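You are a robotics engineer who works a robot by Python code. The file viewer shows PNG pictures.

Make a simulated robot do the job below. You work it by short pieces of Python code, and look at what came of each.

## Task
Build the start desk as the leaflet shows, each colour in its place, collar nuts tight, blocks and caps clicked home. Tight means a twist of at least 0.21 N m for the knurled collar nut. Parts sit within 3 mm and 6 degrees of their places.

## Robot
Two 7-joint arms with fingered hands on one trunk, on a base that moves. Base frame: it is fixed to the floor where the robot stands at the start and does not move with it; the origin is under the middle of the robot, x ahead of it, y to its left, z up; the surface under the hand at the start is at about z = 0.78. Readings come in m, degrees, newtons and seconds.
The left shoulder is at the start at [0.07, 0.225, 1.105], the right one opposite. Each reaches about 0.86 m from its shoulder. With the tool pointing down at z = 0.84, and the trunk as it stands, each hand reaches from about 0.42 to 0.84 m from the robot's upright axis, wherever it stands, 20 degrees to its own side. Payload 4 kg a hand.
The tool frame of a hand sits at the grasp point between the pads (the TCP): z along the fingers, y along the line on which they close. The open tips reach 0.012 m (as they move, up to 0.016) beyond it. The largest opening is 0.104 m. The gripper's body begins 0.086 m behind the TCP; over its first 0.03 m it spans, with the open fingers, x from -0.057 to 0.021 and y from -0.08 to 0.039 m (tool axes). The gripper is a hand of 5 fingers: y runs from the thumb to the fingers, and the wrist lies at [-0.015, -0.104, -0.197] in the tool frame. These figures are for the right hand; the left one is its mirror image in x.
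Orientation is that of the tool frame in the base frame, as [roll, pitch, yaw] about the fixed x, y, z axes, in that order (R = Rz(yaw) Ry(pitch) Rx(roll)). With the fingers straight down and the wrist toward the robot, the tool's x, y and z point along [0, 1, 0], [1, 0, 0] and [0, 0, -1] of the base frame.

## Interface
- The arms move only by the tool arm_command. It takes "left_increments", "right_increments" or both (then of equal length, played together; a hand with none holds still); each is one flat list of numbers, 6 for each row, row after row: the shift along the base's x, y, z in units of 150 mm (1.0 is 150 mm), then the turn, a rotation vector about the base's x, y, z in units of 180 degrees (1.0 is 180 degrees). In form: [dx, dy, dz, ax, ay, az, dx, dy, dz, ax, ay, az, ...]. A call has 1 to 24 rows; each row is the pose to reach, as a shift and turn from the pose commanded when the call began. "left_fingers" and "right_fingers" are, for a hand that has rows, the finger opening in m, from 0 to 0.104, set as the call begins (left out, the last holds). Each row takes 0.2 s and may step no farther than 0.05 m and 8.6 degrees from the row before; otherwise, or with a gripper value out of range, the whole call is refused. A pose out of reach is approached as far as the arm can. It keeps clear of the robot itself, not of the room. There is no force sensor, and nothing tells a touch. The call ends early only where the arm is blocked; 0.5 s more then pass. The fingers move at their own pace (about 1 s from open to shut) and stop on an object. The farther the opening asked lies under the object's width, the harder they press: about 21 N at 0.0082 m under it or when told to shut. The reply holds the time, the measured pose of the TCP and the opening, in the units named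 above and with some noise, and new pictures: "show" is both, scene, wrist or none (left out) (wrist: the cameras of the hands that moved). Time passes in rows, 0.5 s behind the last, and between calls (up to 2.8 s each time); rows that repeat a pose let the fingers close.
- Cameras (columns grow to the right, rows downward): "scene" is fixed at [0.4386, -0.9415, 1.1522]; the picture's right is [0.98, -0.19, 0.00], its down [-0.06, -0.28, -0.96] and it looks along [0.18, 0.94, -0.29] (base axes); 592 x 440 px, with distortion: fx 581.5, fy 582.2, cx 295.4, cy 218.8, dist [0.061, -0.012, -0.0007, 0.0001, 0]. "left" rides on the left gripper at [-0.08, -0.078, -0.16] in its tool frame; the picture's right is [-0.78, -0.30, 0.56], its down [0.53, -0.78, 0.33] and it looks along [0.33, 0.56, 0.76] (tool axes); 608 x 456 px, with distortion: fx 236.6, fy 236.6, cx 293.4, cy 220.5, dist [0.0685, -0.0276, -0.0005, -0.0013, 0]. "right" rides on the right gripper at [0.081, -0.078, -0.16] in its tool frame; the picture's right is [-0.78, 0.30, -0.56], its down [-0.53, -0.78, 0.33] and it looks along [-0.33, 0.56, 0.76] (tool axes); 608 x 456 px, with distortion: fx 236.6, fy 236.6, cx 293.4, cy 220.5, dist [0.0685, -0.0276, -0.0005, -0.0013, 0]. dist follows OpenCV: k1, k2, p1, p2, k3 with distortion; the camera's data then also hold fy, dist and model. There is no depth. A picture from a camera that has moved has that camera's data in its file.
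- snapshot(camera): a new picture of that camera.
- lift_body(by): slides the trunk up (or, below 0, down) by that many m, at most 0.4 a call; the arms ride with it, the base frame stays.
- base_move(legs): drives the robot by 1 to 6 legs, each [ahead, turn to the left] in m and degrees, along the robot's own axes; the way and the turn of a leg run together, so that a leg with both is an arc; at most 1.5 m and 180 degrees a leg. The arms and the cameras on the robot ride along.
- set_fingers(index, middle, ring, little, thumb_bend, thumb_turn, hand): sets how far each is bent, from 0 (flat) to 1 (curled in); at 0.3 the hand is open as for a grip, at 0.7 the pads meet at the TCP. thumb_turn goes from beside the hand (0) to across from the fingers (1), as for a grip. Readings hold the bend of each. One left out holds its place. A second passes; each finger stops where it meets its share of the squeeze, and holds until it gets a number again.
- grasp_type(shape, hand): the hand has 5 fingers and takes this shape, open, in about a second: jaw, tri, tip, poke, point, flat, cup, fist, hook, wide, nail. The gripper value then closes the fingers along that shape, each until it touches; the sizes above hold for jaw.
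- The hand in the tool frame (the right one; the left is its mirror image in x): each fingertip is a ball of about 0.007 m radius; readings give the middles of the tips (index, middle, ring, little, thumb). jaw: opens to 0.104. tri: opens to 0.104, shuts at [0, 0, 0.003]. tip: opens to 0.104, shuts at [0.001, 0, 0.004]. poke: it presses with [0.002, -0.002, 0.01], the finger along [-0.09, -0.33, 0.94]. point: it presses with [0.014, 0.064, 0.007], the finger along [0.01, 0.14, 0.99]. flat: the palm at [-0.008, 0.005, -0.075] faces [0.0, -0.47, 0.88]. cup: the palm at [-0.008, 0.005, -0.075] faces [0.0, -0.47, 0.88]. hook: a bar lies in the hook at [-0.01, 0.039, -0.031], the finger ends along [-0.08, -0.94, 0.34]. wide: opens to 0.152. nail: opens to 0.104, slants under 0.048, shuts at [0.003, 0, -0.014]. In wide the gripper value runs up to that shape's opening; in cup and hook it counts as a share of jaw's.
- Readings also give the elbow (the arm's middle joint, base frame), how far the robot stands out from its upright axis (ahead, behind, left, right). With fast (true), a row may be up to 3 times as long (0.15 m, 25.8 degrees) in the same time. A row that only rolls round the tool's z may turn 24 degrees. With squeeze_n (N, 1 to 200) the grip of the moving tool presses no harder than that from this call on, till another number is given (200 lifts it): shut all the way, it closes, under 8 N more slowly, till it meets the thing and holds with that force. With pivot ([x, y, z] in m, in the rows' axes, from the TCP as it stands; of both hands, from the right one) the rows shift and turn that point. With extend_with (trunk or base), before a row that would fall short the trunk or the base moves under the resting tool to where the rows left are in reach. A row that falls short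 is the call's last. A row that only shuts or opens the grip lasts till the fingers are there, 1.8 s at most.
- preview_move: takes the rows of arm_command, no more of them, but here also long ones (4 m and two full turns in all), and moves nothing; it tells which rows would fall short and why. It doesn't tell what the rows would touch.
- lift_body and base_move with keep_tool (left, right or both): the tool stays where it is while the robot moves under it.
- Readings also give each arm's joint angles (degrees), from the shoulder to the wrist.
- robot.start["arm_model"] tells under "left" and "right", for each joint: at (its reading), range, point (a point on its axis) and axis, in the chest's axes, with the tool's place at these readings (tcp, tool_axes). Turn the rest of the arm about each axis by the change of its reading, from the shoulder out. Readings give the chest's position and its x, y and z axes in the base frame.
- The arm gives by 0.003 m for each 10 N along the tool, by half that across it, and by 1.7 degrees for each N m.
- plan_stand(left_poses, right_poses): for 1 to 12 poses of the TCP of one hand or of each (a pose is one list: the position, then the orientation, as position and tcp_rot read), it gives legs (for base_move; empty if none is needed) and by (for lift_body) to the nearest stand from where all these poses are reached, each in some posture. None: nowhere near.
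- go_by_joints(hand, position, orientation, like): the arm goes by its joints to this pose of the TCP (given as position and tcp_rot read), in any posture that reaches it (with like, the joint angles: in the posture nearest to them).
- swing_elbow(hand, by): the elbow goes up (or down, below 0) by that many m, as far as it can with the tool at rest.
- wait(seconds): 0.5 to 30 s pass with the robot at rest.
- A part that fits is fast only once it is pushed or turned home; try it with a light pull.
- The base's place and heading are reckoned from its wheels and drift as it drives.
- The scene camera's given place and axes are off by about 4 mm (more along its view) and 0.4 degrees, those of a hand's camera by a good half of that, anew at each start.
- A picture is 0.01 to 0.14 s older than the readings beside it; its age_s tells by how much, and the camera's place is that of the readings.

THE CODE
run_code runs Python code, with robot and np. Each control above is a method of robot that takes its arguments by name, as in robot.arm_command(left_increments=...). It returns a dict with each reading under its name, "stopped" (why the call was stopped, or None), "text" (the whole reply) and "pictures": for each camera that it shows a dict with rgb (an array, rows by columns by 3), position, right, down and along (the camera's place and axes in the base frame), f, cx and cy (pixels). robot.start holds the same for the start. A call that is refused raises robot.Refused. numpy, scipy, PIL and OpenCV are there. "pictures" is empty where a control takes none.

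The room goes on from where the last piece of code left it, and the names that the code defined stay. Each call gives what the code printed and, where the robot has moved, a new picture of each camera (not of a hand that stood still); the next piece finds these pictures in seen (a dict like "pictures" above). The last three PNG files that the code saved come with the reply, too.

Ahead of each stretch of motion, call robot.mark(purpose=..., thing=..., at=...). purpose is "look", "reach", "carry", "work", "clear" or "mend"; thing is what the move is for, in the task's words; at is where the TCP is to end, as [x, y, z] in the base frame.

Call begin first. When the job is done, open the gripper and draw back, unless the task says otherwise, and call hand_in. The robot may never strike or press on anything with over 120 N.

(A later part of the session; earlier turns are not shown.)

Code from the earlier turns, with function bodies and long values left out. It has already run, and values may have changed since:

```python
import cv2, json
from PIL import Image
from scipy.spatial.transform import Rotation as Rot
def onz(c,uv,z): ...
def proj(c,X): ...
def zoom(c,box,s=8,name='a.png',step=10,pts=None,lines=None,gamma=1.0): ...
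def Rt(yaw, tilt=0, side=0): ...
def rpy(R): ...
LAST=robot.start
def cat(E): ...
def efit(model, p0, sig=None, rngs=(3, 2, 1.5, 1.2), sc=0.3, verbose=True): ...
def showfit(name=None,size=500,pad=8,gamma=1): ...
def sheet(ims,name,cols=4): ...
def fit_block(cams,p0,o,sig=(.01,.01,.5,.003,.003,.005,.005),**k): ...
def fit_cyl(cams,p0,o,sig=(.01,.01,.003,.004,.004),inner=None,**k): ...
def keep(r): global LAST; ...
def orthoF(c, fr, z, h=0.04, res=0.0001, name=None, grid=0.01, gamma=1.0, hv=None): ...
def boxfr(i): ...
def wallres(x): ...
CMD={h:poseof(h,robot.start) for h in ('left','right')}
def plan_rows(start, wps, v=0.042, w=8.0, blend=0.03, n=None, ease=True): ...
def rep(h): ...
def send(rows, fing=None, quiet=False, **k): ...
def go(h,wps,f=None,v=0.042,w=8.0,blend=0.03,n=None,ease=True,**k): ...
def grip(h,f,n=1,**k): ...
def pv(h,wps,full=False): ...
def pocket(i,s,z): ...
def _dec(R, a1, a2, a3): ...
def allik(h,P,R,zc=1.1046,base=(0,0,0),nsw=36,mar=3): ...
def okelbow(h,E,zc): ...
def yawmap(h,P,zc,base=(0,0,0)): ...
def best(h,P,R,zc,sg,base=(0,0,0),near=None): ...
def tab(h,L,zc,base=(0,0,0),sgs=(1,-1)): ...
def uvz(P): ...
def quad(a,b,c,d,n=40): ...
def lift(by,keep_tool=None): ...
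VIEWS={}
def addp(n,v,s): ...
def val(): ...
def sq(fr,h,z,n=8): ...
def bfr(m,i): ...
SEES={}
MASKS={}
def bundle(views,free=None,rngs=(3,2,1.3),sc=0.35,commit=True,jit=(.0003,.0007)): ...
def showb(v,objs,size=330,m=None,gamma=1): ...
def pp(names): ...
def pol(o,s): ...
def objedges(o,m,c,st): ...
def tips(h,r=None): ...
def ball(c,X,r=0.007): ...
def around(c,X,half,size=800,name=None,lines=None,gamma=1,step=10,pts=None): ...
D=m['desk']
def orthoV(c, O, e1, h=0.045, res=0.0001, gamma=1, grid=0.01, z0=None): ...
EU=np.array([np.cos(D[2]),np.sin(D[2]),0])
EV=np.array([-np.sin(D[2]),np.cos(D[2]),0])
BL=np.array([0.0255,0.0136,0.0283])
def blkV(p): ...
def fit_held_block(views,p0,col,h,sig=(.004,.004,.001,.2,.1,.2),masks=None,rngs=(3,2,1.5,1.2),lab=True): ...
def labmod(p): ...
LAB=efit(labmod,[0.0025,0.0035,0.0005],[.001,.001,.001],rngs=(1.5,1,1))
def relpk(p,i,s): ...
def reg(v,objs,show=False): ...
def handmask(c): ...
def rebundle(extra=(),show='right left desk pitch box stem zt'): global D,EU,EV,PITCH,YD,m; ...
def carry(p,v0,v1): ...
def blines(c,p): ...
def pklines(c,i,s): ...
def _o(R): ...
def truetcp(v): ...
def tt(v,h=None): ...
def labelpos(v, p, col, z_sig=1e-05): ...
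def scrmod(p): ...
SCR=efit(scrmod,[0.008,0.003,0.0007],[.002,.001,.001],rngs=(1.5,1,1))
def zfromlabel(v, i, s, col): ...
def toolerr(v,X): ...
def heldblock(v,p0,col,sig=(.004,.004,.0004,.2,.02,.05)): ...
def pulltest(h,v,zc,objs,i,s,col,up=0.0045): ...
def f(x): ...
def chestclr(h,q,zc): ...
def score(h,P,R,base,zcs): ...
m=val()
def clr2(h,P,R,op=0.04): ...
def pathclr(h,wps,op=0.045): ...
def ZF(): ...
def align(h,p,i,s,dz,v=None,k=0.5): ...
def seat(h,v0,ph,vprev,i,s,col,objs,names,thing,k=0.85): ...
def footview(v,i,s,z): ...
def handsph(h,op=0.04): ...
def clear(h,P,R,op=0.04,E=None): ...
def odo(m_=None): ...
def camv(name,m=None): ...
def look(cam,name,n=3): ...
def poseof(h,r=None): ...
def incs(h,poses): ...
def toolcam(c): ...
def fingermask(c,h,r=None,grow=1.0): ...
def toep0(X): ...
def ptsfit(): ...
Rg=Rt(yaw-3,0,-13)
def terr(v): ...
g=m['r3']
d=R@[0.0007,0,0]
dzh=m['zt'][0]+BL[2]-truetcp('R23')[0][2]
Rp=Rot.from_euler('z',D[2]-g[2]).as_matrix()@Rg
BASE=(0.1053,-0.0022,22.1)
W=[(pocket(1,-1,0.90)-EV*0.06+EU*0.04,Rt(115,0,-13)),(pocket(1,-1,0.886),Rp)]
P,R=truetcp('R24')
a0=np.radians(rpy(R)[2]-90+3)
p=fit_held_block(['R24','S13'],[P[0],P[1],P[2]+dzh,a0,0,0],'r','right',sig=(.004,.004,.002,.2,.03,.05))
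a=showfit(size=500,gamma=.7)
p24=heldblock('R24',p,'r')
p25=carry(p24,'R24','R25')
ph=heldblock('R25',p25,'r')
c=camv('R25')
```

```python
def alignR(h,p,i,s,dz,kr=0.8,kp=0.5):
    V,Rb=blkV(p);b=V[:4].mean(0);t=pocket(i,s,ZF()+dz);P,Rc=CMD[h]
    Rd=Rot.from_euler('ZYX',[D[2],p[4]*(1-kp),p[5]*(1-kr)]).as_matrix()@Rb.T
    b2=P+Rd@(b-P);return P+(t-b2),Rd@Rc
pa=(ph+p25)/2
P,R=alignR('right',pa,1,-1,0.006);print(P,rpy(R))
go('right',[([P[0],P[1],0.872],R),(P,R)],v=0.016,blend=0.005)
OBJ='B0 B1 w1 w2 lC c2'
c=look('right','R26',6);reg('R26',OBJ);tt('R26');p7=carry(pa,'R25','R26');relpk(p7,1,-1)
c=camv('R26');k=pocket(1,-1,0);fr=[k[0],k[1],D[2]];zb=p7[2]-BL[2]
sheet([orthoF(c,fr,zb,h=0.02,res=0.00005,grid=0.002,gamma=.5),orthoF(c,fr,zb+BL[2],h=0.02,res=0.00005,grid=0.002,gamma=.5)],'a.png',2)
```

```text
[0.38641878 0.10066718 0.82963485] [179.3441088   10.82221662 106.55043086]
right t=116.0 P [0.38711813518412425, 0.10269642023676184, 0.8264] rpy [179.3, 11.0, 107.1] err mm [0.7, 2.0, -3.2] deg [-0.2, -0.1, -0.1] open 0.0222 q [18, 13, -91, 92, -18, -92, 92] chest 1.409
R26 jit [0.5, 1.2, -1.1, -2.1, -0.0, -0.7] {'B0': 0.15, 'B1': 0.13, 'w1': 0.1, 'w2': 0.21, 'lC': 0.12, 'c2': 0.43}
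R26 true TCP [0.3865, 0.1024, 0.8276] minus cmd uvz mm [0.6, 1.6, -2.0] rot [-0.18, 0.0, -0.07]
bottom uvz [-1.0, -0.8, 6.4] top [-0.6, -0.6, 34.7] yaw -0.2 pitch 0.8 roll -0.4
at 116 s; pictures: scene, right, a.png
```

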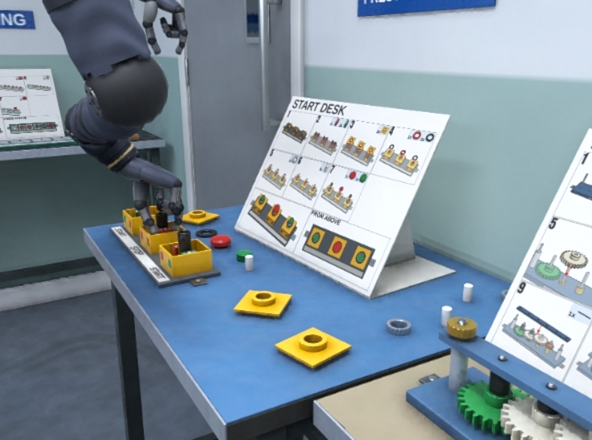

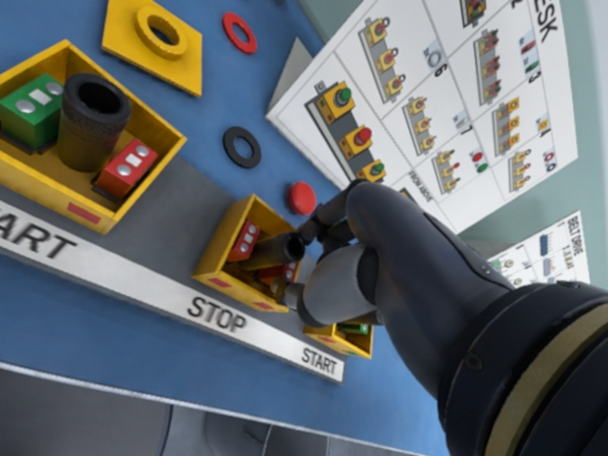

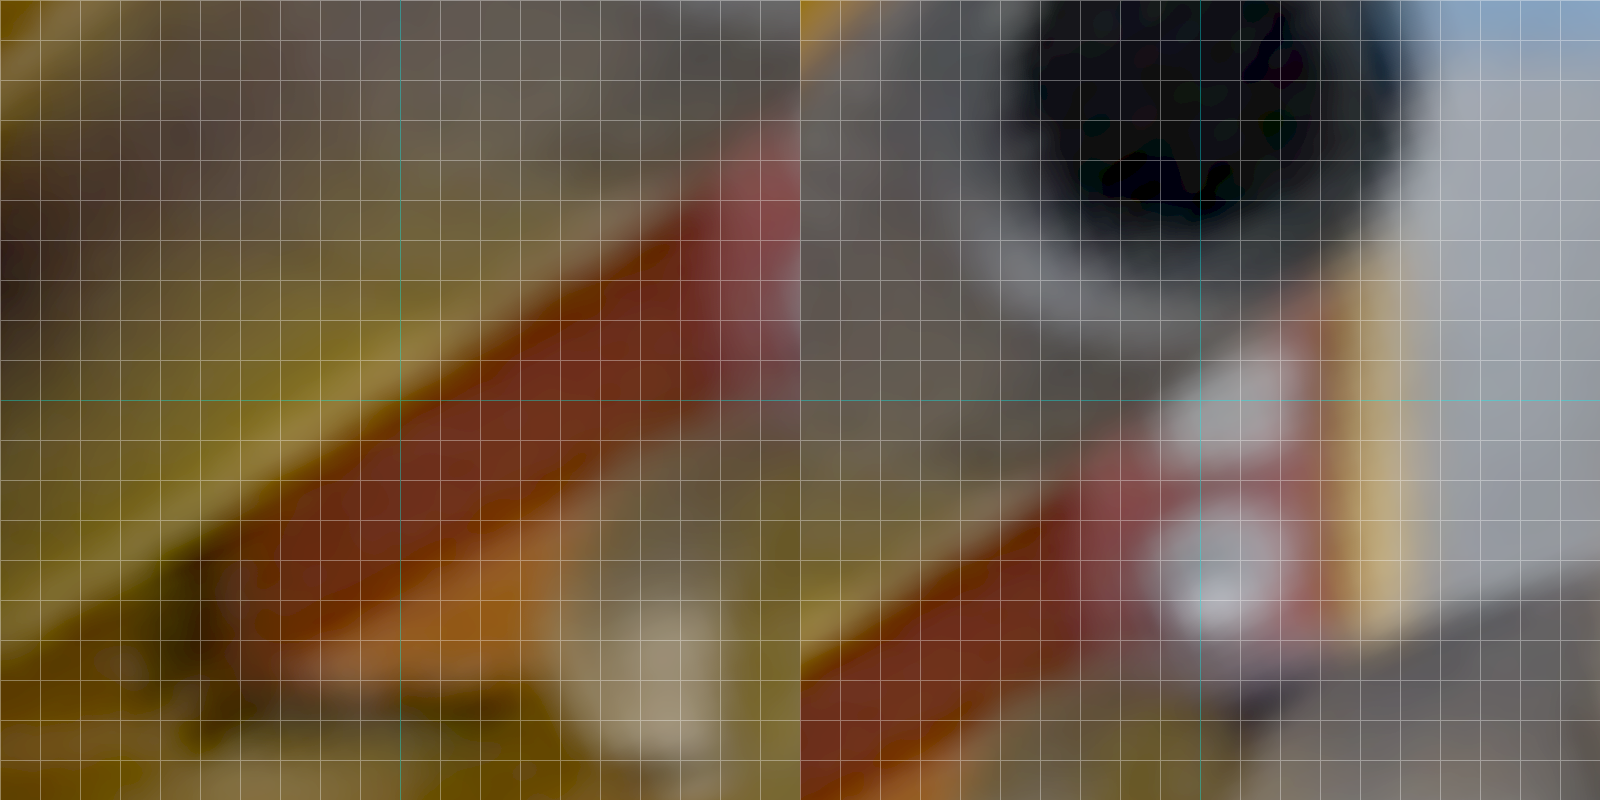

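```python
P,R=CMD['right'];xy=P[:2]+(EU*0.001+EV*0.0009)[:2];z0=P[2]
send({'right':[(np.r_[xy,z],R) for z in (z0,z0-0.0005,z0-0.0025,z0-0.0045)]})
c=look('right','R27',6);reg('R27',OBJ);tt('R27');p7=carry(pa,'R25','R27');relpk(p7,1,-1)
c=camv('R27');zb=p7[2]-BL[2]
sheet([orthoF(c,fr,zb,h=0.02,res=0.00005,grid=0.002,gamma=.5),orthoF(c,fr,zb+BL[2],h=0.02,res=0.00005,grid=0.002,gamma=.5)],'a.png',2)
```

```text
right t=117.3 P [0.3886244954800824, 0.10328026838376657, 0.8253] rpy [179.2, 10.9, 107.1] err mm [1.5, 1.4, 0.2] deg [-0.0, -0.2, -0.0] open 0.0231 q [18, 12, -91, 91, -18, -91, 92] chest 1.409
R27 jit [0.6, 0.4, -0.2, 0.5, 0.5, -1.8] {'B0': 0.13, 'B1': 0.13, 'w1': 0.15, 'w2': 0.23, 'lC': 0.13, 'c2': 0.47}
R27 true TCP [0.3877, 0.1034, 0.8261] minus cmd uvz mm [1.1, 1.3, 1.0] rot [-0.1, -0.08, -0.09]
bottom uvz [0.6, -0.2, 4.9] top [0.9, -0.0, 33.2] yaw -0.2 pitch 0.7 roll -0.3
at 117 s; pictures: scene, a.png
```

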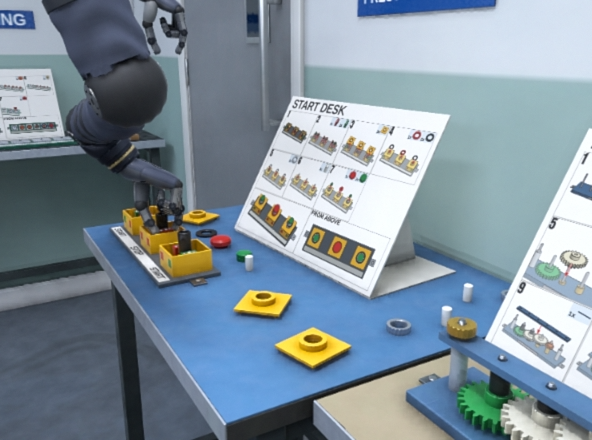

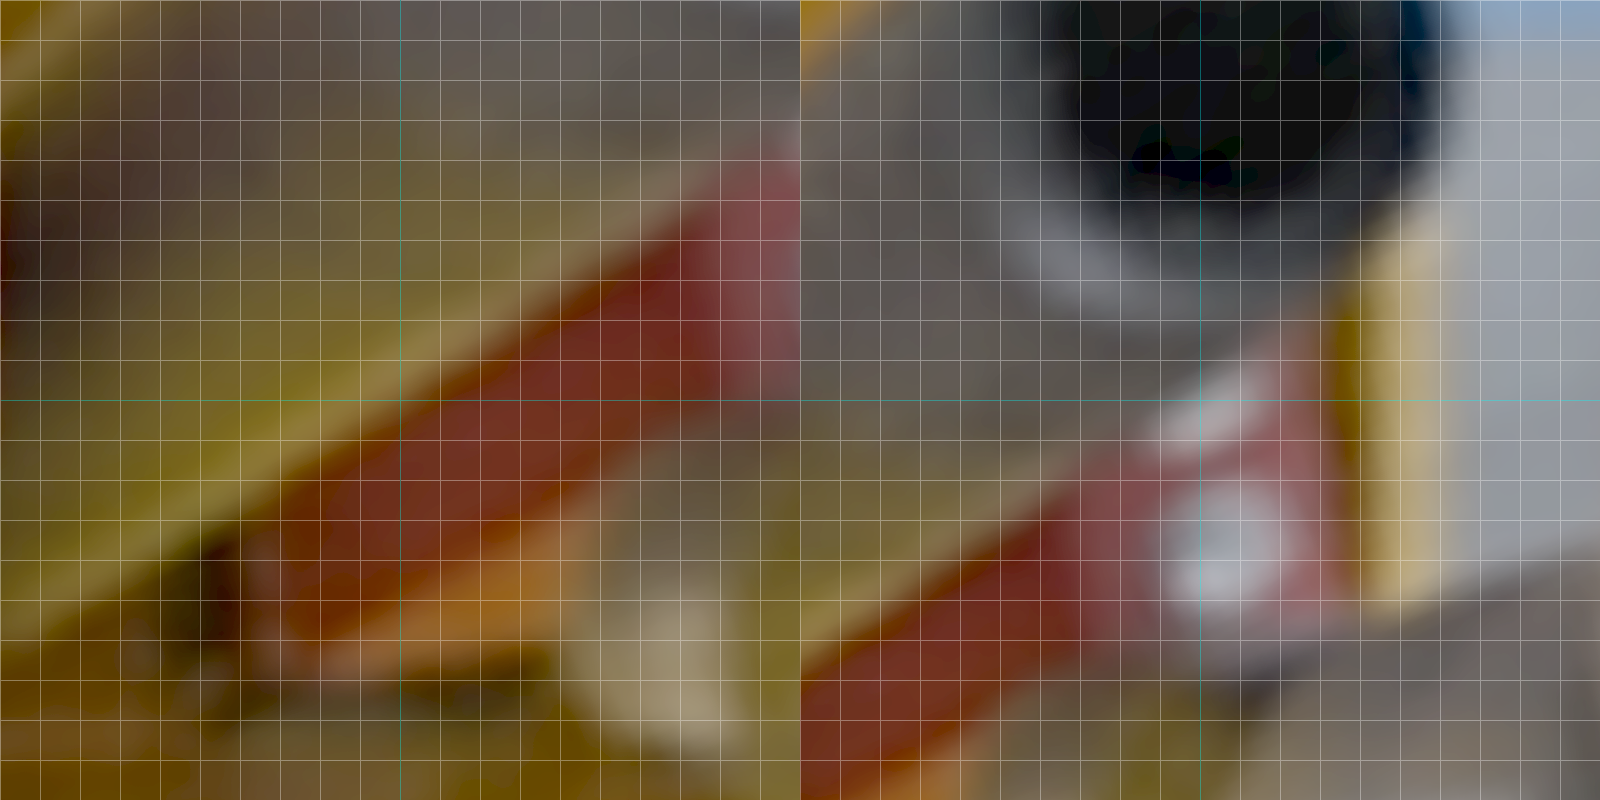

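```python
print([VIEWS[v]['read']['right_fingertips'] for v in ('R25','R26','R27')])
s=look('scene','S14',6);l=look('left','L39',6);reg('L39','B0 lC w1 w2 w3 c2');s=camv('S14');l=camv('L39')
ims=[zoom(camv(v),(250,235,315,300),9,None,gamma=.55) for v in ('R25','R26','R27')]
ims=[cv2.resize(i,(585,585)) for i in ims]+[around(s,pocket(1,-1,.835),28,size=585,gamma=.6),around(l,pocket(1,0,.835),45,size=585,gamma=.6)]
sheet(ims,'a.png',3)
```

```text
[[[-0.0001, 0.0185, 0.0042], [-0.0094, -0.0023, -0.0589], [-0.0255, -0.0035, -0.066], [-0.0374, -0.0057, -0.0712], [-0.0015, -0.0166, 0.0018]], [[-0.0001, 0.0185, 0.0042], [-0.0094, -0.0023, -0.0589], [-0.0255, -0.0035, -0.066], [-0.0374, -0.0057, -0.0712], [-0.0015, -0.0166, 0.0018]], [[0.0023, 0.0183, 0.0026], [-0.0094, -0.0023, -0.0589], [-0.0255, -0.0035, -0.066], [-0.0374, -0.0057, -0.0712], [-0.0024, -0.0169, 0.0028]]]
L39 jit [0.6, -0.5, 0.6, 0.4, 0.8, -1.9] {'B0': 0.09, 'lC': 0.07, 'w1': 0.28, 'w2': 0.07, 'w3': 0.1, 'c2': 0.23}
at 117 s; pictures: a.png
```

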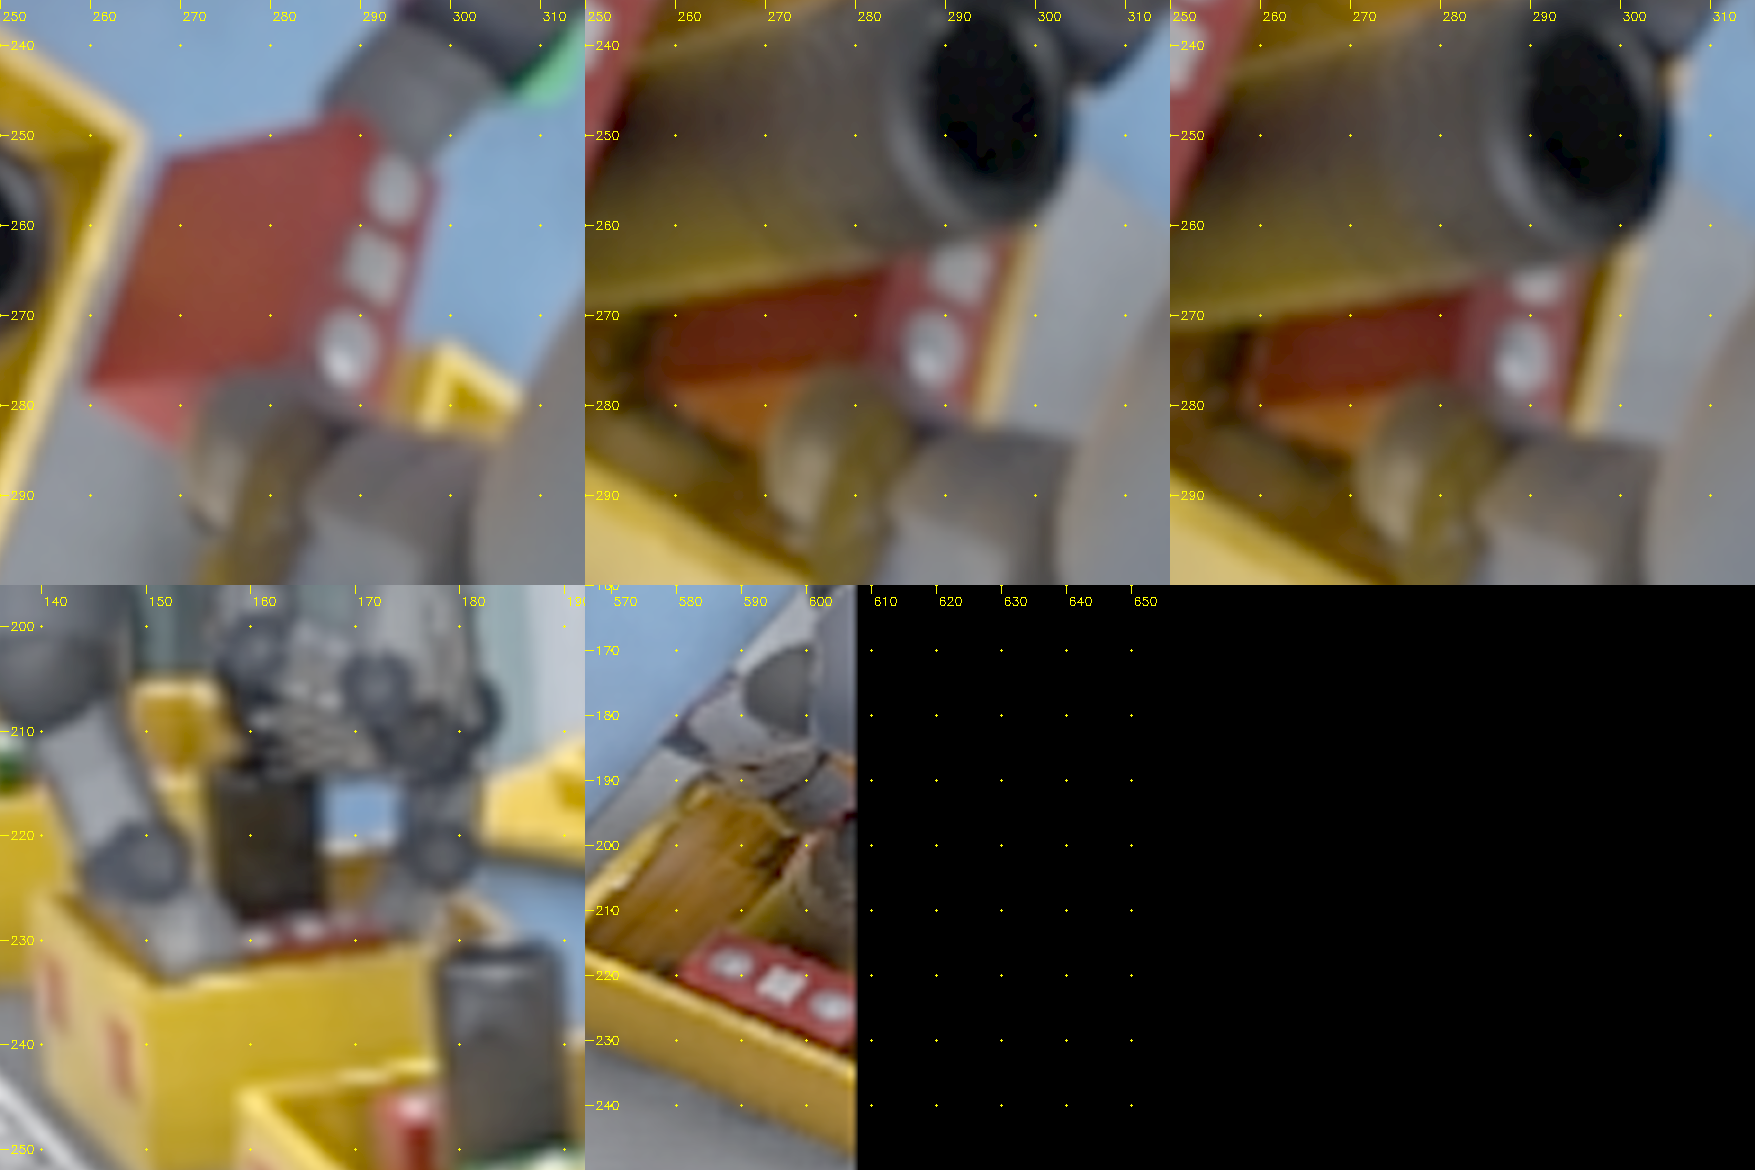

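```python
robot.mark(purpose='mend',thing='red block',at=pocket(1,-1,0.82).tolist())
P,R=CMD['right']
send({'right':[(np.r_[P[:2],z],R) for z in (P[2]+0.003,P[2]+0.0052)]});print(LAST['right_fingertips'])
c=look('right','R28',8);reg('R28',OBJ);tt('R28');p7=carry(pa,'R25','R28');relpk(p7,1,-1)
c=camv('R28');zb=p7[2]-BL[2]
sheet([orthoF(c,fr,zb,h=0.02,res=0.00005,grid=0.002,gamma=.5),orthoF(c,fr,zb+BL[2],h=0.02,res=0.00005,grid=0.002,gamma=.5)],'a.png',2)
```

```text
right t=118.0 P [0.3881170029758611, 0.1025856811983397, 0.8285] rpy [179.3, 11.0, 107.1] err mm [1.0, 0.7, -1.8] deg [-0.2, -0.1, -0.1] open 0.0226 q [18, 13, -90, 92, -18, -92, 92] chest 1.409
[[0.0002, 0.0168, 0.0033], [-0.0094, -0.0023, -0.0589], [-0.0255, -0.0035, -0.066], [-0.0374, -0.0057, -0.0712], [0.0042, -0.0177, 0.0034]]
R28 jit [-0.2, 1.0, 0.5, -0.6, -0.2, -0.6] {'B0': 0.13, 'B1': 0.13, 'w1': 0.05, 'w2': 0.2, 'lC': 0.08, 'c2': 0.4}
R28 true TCP [0.3873, 0.103, 0.8288] minus cmd uvz mm [0.6, 1.0, -1.6] rot [-0.28, 0.03, -0.05]
bottom uvz [-0.0, -0.6, 7.5] top [0.4, -0.3, 35.8] yaw -0.2 pitch 0.8 roll -0.5
at 118 s; pictures: scene, right, a.png
```

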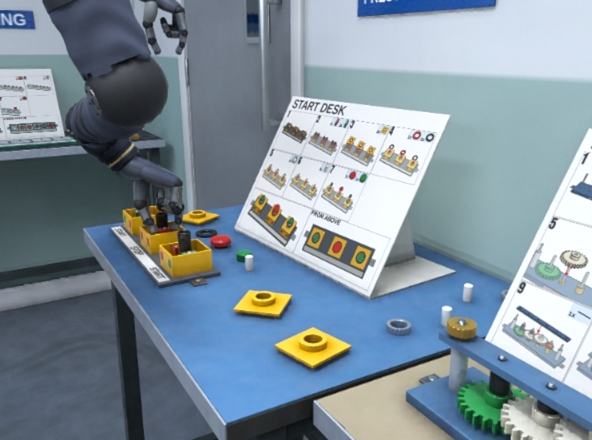

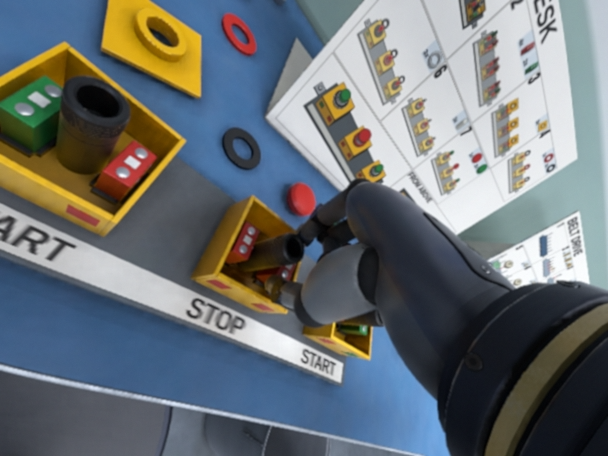

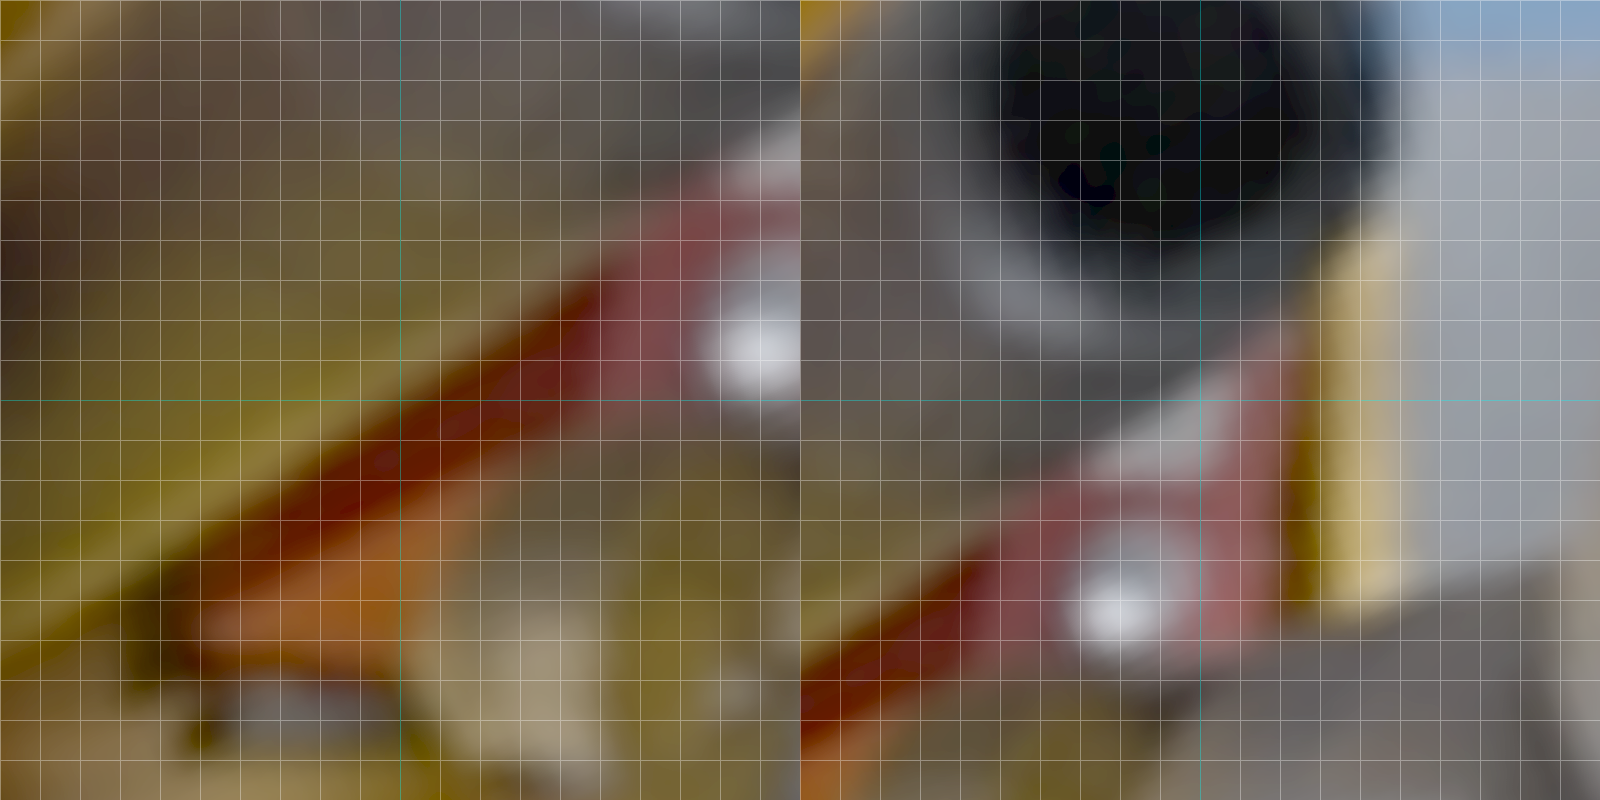

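```python
c=look('right','R29',6);reg('R29',OBJ);tt('R29');p7=carry(pa,'R25','R29');relpk(p7,1,-1)
c=camv('R29');zb=p7[2]-BL[2]
sheet([orthoF(c,fr,zb,h=0.02,res=0.00005,grid=0.002,gamma=.5),orthoF(c,fr,zb+BL[2],h=0.02,res=0.00005,grid=0.002,gamma=.5)],'a.png',2)
print(LAST['right_bend'],[VIEWS[v]['read']['right_bend'] for v in ('R25','R27')])
```

```text
R29 jit [-0.2, 1.0, 0.5, -0.6, -0.2, -0.5] {'B0': 0.13, 'B1': 0.13, 'w1': 0.06, 'w2': 0.2, 'lC': 0.08, 'c2': 0.33}
R29 true TCP [0.3873, 0.103, 0.8288] minus cmd uvz mm [0.6, 1.0, -1.6] rot [-0.27, 0.03, -0.05]
bottom uvz [-0.0, -0.5, 7.5] top [0.4, -0.3, 35.8] yaw -0.2 pitch 0.8 roll -0.5
[0.62, 1.0, 1.0, 1.0, 0.63, 1.0] [[0.61, 1.0, 1.0, 1.0, 0.63, 1.0], [0.62, 1.0, 1.0, 1.0, 0.63, 1.0]]
at 118 s; pictures: a.png
```

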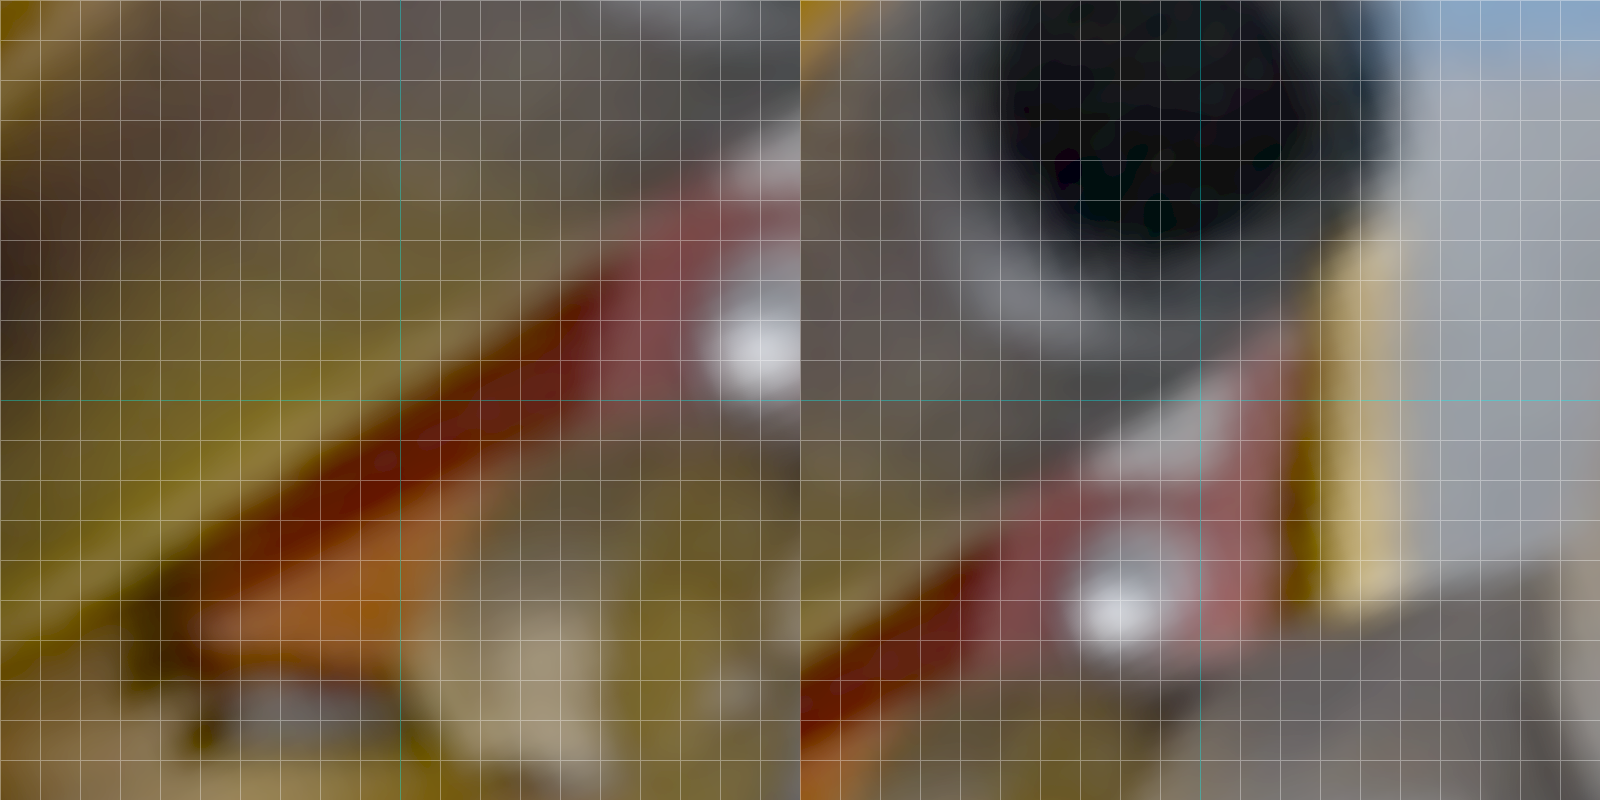

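```python
grip('right',0.0,squeeze_n=9);print(LAST['right_fingertips'])
c=look('right','R30',6);reg('R30',OBJ);tt('R30');p7=carry(pa,'R25','R30');relpk(p7,1,-1)
c=camv('R30');zb=p7[2]-BL[2]
sheet([orthoF(c,fr,zb,h=0.02,res=0.00005,grid=0.002,gamma=.5),orthoF(c,fr,zb+BL[2],h=0.02,res=0.00005,grid=0.002,gamma=.5)],'a.png',2)
```

```text
right t=118.7 P [0.388221295127601, 0.10298458362636623, 0.8286] rpy [179.3, 11.0, 107.1] err mm [1.1, 1.1, -1.7] deg [-0.2, -0.1, -0.1] open 0.0218 q [18, 13, -90, 92, -18, -92, 92] chest 1.409
[[0.0011, 0.0178, 0.0036], [-0.0094, -0.0023, -0.0589], [-0.0255, -0.0035, -0.066], [-0.0374, -0.0057, -0.0712], [0.0018, -0.0165, 0.003]]
R30 jit [0.4, 1.1, 0.2, -0.7, 0.2, -0.3] {'B0': 0.13, 'B1': 0.13, 'w1': 0.1, 'w2': 0.17, 'lC': 0.11, 'c2': 0.29}
R30 true TCP [0.3874, 0.1031, 0.8296] minus cmd uvz mm [0.7, 1.1, -0.8] rot [-0.22, 0.0, -0.06]
bottom uvz [0.1, -0.4, 8.3] top [0.5, -0.2, 36.6] yaw -0.2 pitch 0.8 roll -0.4
at 119 s; pictures: scene, a.png
```

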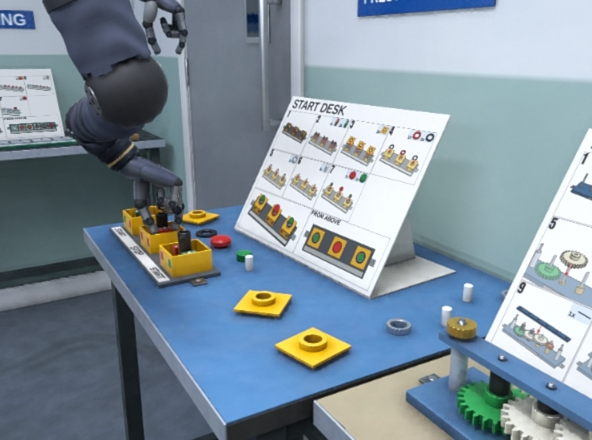

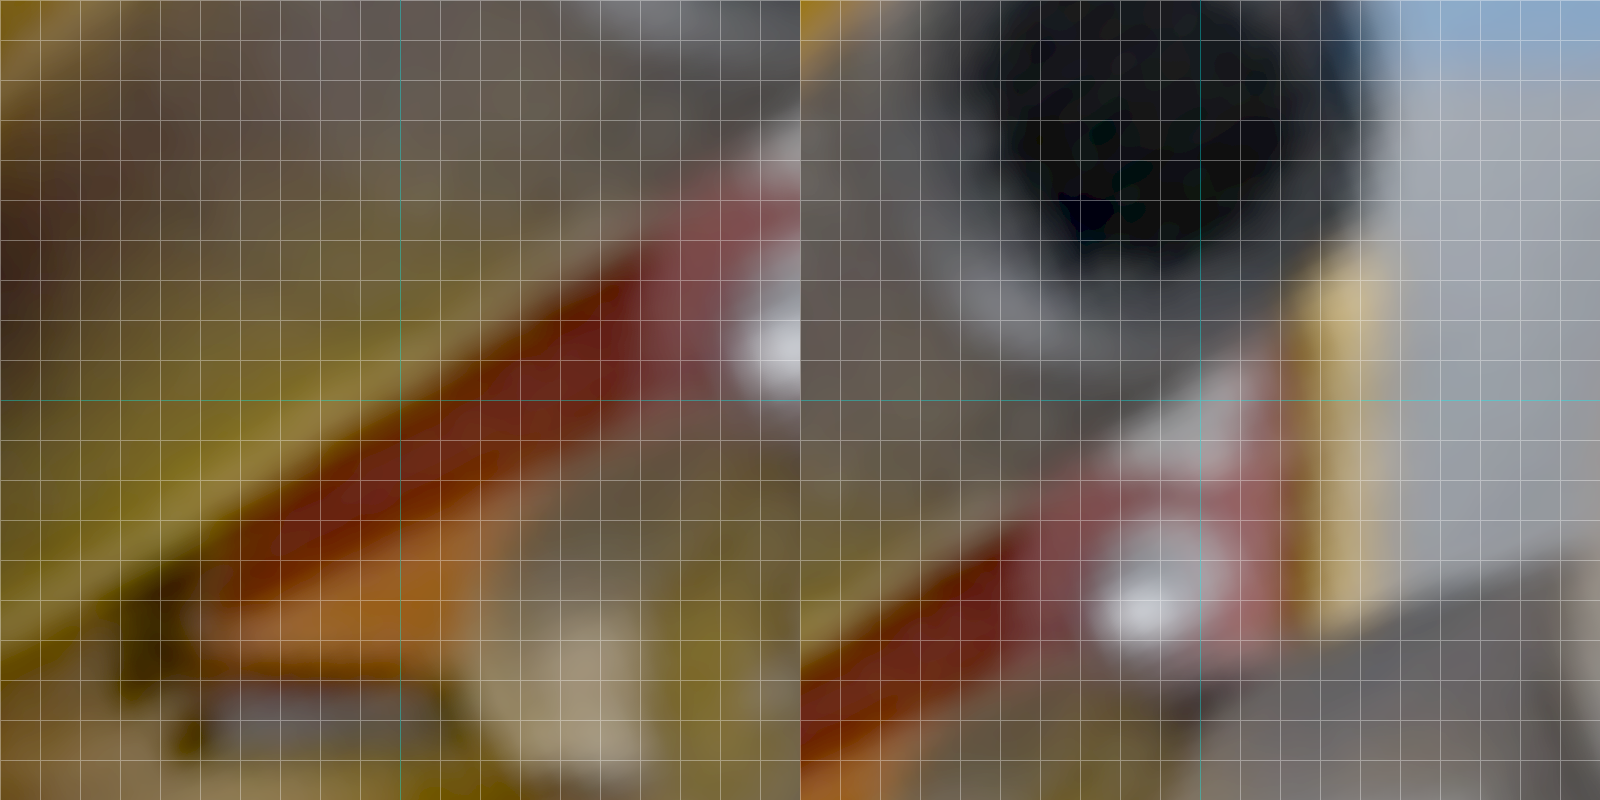

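```python
s=look('scene','S15',8);s=camv('S15');c=camv('R30')
sheet([orthoV(s,pocket(1,-1,0.825),EU,h=0.02,res=0.00005,gamma=.8,grid=0.002),orthoV(camv('S14'),pocket(1,-1,0.825),EU,h=0.02,res=0.00005,gamma=.8,grid=0.002)],'b.png',2)
sheet([orthoV(s,pocket(2,-1,0.825),EU,h=0.02,res=0.00005,gamma=.8,grid=0.002),cv2.resize(zoom(c,(245,255,305,295),13,None,gamma=.5,step=5),(1200,800))[:,:800]],'c.png',2)
sheet([cv2.resize(zoom(camv(v),(245,255,305,295),14,None,gamma=.5,step=5),(840,560)) for v in ('R26',)],'d.png',2) if False else None
Image.fromarray(np.vstack([zoom(camv(v),(245,258,305,292),16,None,gamma=.5,step=5) for v in ('R26','R30')])).save('a.png')
```

```text
at 119 s; pictures: b.png, c.png, a.png
```

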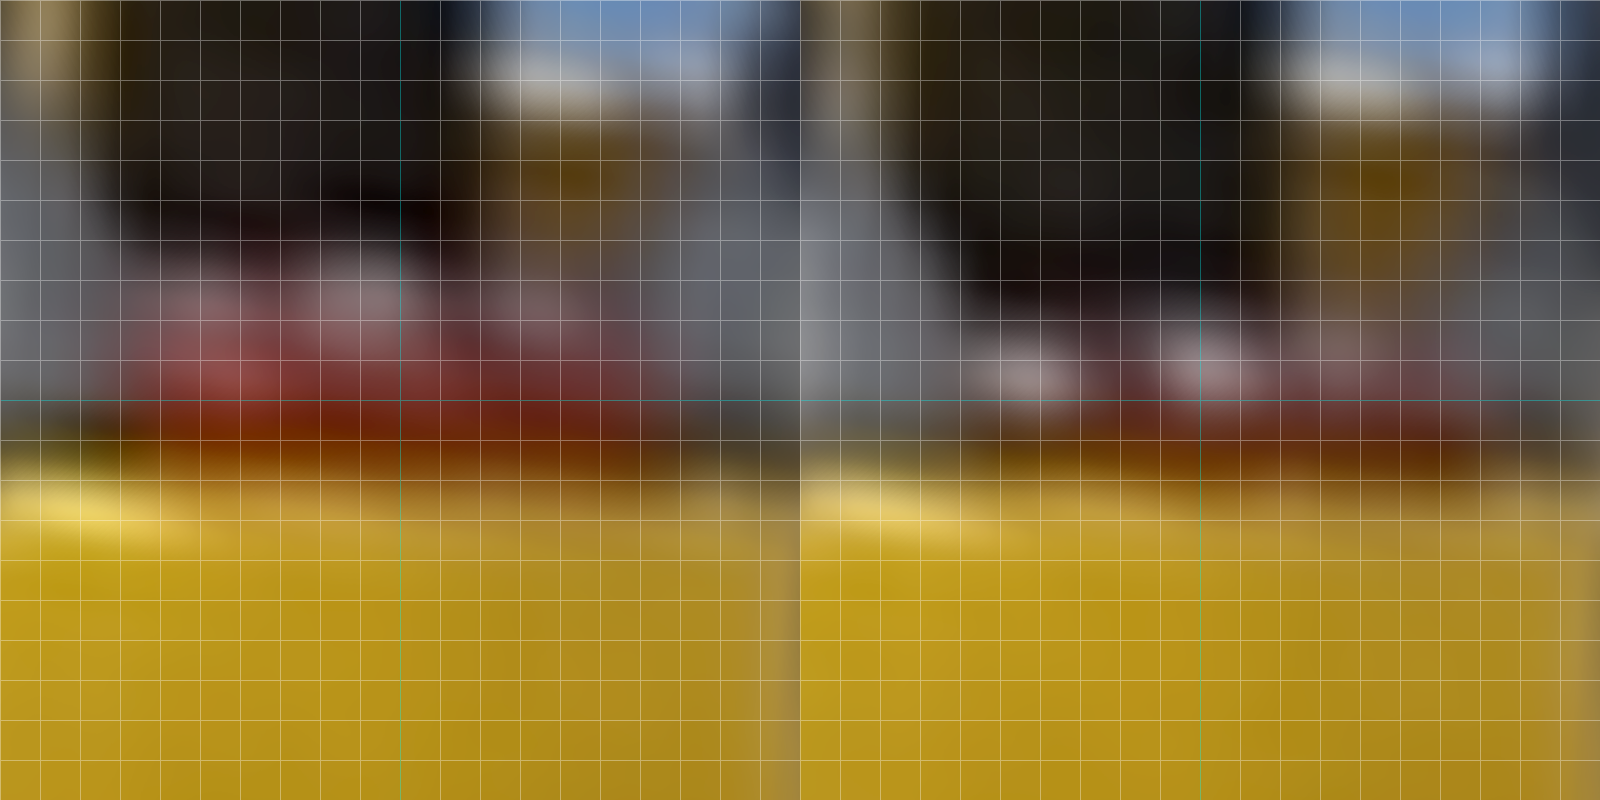

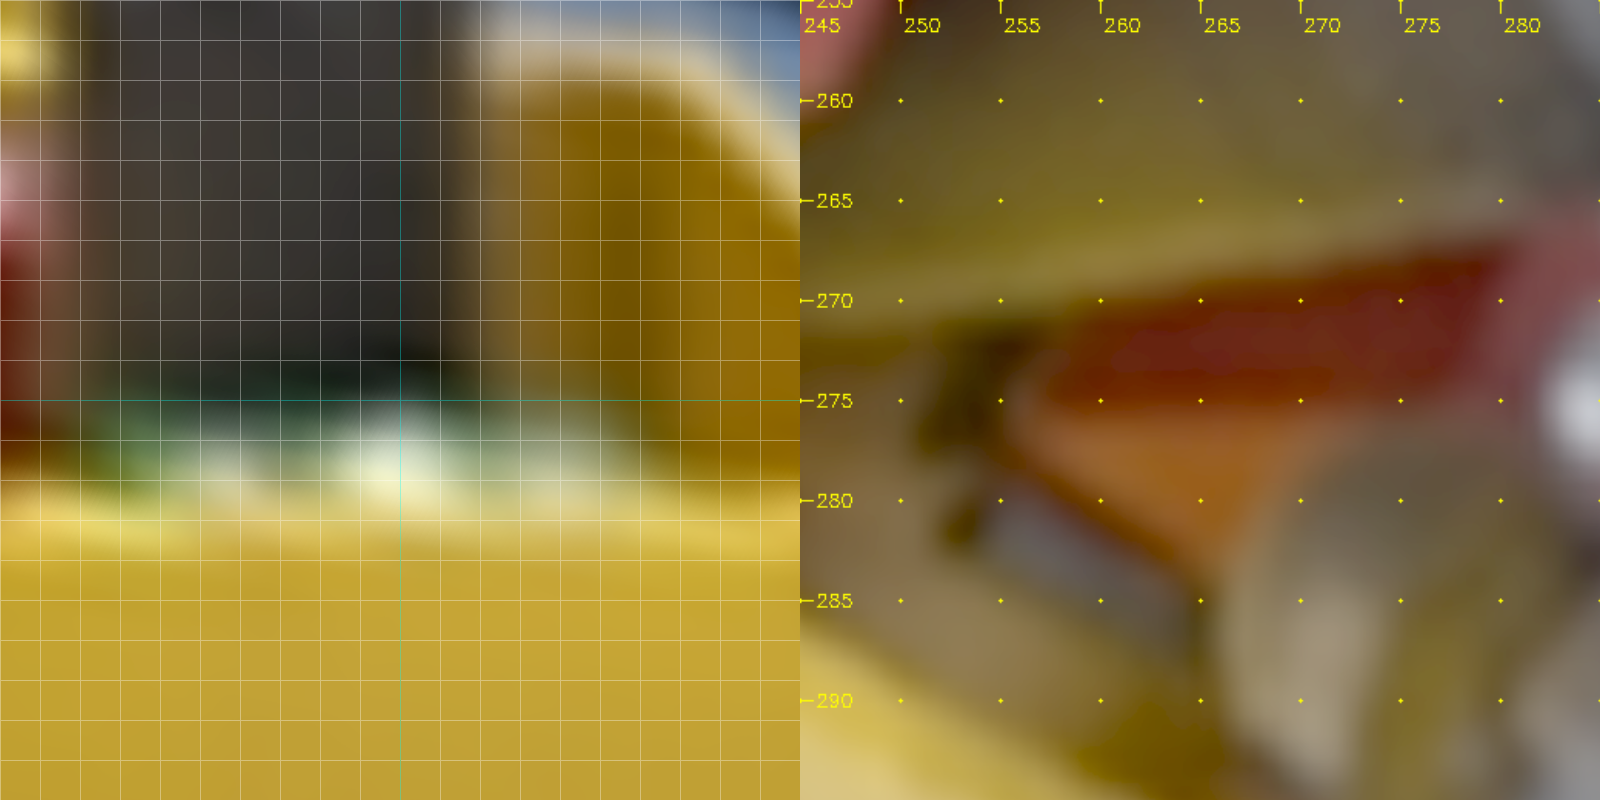

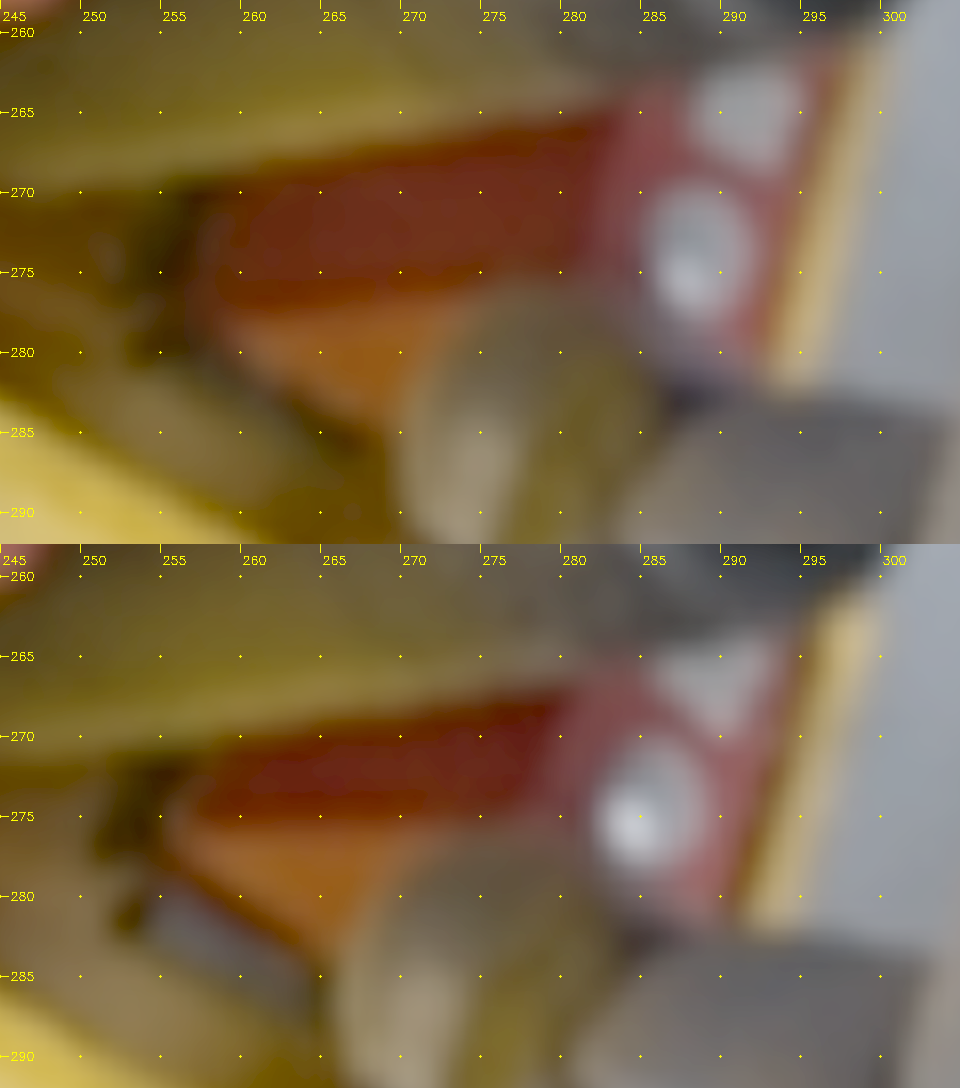

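```python
k=pocket(1,-1,0);rel=lambda X:np.round([(X-k)@EU*1e3,(X-k)@EV*1e3],1)
p26=carry(pa,'R25','R26');V,_=blkV(p26);c26=camv('R26');print('model corner R26',proj(c26,V[1]),rel(V[1]),'seen',rel(onz(c26,(258.5,278),V[1][2])),'screw',rel(onz(c26,(288.5,273.7),p26[2])),'label',rel(onz(c26,(292,265),p26[2])))
c=camv('R30');zt_=0.8214+0.0078
for dz in (-0.0005,0,0.0005):
    print('R30 corner',rel(onz(c,(255.5,276.3),zt_-BL[2]+dz)),'near edge',[rel(onz(c,u,zt_-BL[2]+dz)).tolist() for u in ((258,279.6),(264,283.3))],'screw',rel(onz(c,(285.3,274.3),zt_+dz)),'label',rel(onz(c,(290,266),zt_+dz)))
print('R26 near edge',[rel(onz(c26,u,V[1][2])).tolist() for u in ((261,281.3),(268,285.3))])
```

```text
model corner R26 [258.60960725 278.53009592] [-13.7   6. ] seen [-13.4   6.3] screw [-8.5 -0.8] label [-0.3 -1.7]
R30 corner [-12.3  10. ] near edge [[-13.6, 6.6], [-13.7, -0.5]] screw [-9.3  2.6] label [-1.   0.4]
R30 corner [-12.5  10.4] near edge [[-13.8, 6.9], [-13.9, -0.2]] screw [-9.5  3. ] label [-1.2  0.8]
R30 corner [-12.6  10.7] near edge [[-14.0, 7.2], [-14.1, 0.2]] screw [-9.8  3.4] label [-1.5  1.2]
R26 near edge [[-14.7, 2.8], [-14.6, -5.5]]
at 119 s; pictures: none, as the robot has not moved
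```

```python
import inspect
print(CMD['right'][0], rpy(CMD['right'][1]))
print(fr, pa)
```

```text
[0.3870766  0.10184075 0.83033485] [179.3441088   10.82221662 106.55043086]
[np.float64(0.3903628381848814), np.float64(0.10205429612196061), np.float64(0.3270890989347722)] [ 0.39468538  0.10367288  0.88357019  0.30817901  0.02517992 -0.04697375]
at 119 s; pictures: none, as the robot has not moved
```

```python
print(OBJ)
look('right','R31');reg('R31',OBJ);tt('R31')
c=camv('R31')
around(c,pocket(1,-1,0.81),55,size=900,name='a.png',gamma=0.8)
```

```text
B0 B1 w1 w2 lC c2
R31 jit [0.4, 1.1, 0.2, -0.7, 0.3, -0.3] {'B0': 0.13, 'B1': 0.14, 'w1': 0.09, 'w2': 0.19, 'lC': 0.1, 'c2': 0.33}
R31 true TCP [0.3874, 0.1031, 0.8296] minus cmd uvz mm [0.7, 1.1, -0.8] rot [-0.23, 0.0, -0.07]
at 119 s; pictures: a.png
```

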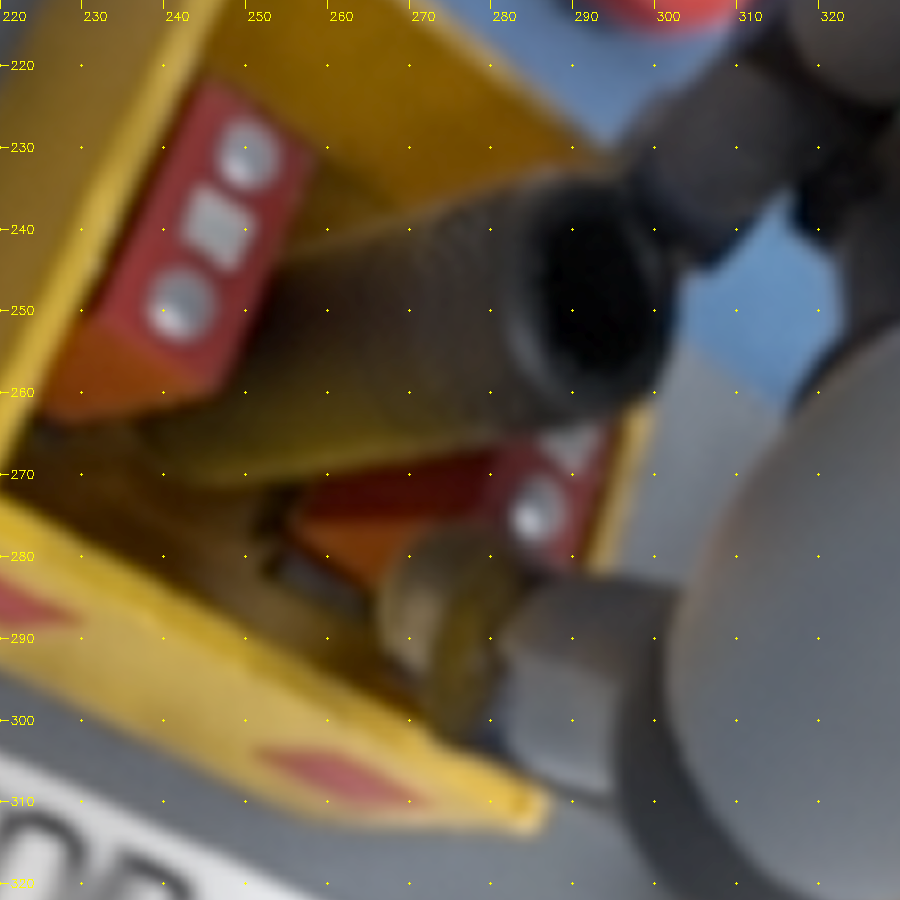

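```python
print(BL,LAB,SCR)
k=pocket(1,-1,0)
c=camv('R31')
p0=np.r_[(k+EU*-0.001+EV*0.0009)[:2],ZF()+0.0078+0.028,D[2]-0.06,0.0,0.0]
relpk(p0,1,-1)
im1=around(c,pocket(1,-1,0.815),28,size=900,gamma=0.6,lines=blines(c,p0)+pklines(c,1,-1))
im2=around(c,pocket(1,-1,0.815),28,size=900,gamma=0.6)
sheet([im1,im2],'a.png',2)
cs=look('scene','S16');cs=camv('S16')
around(cs,pocket(1,-1,0.83),40,size=900,name='b.png',gamma=0.8,lines=blines(cs,p0))
```

```text
[0.0255 0.0136 0.0283] [0.00266438 0.00324499 0.00016091] [ 8.02277934e-03  2.86395216e-03 -4.56467035e-05]
bottom uvz [-1.0, 0.9, 8.5] top [-1.0, 0.9, 36.8] yaw -3.4 pitch 0.0 roll 0.0
at 119 s; pictures: a.png, b.png
```

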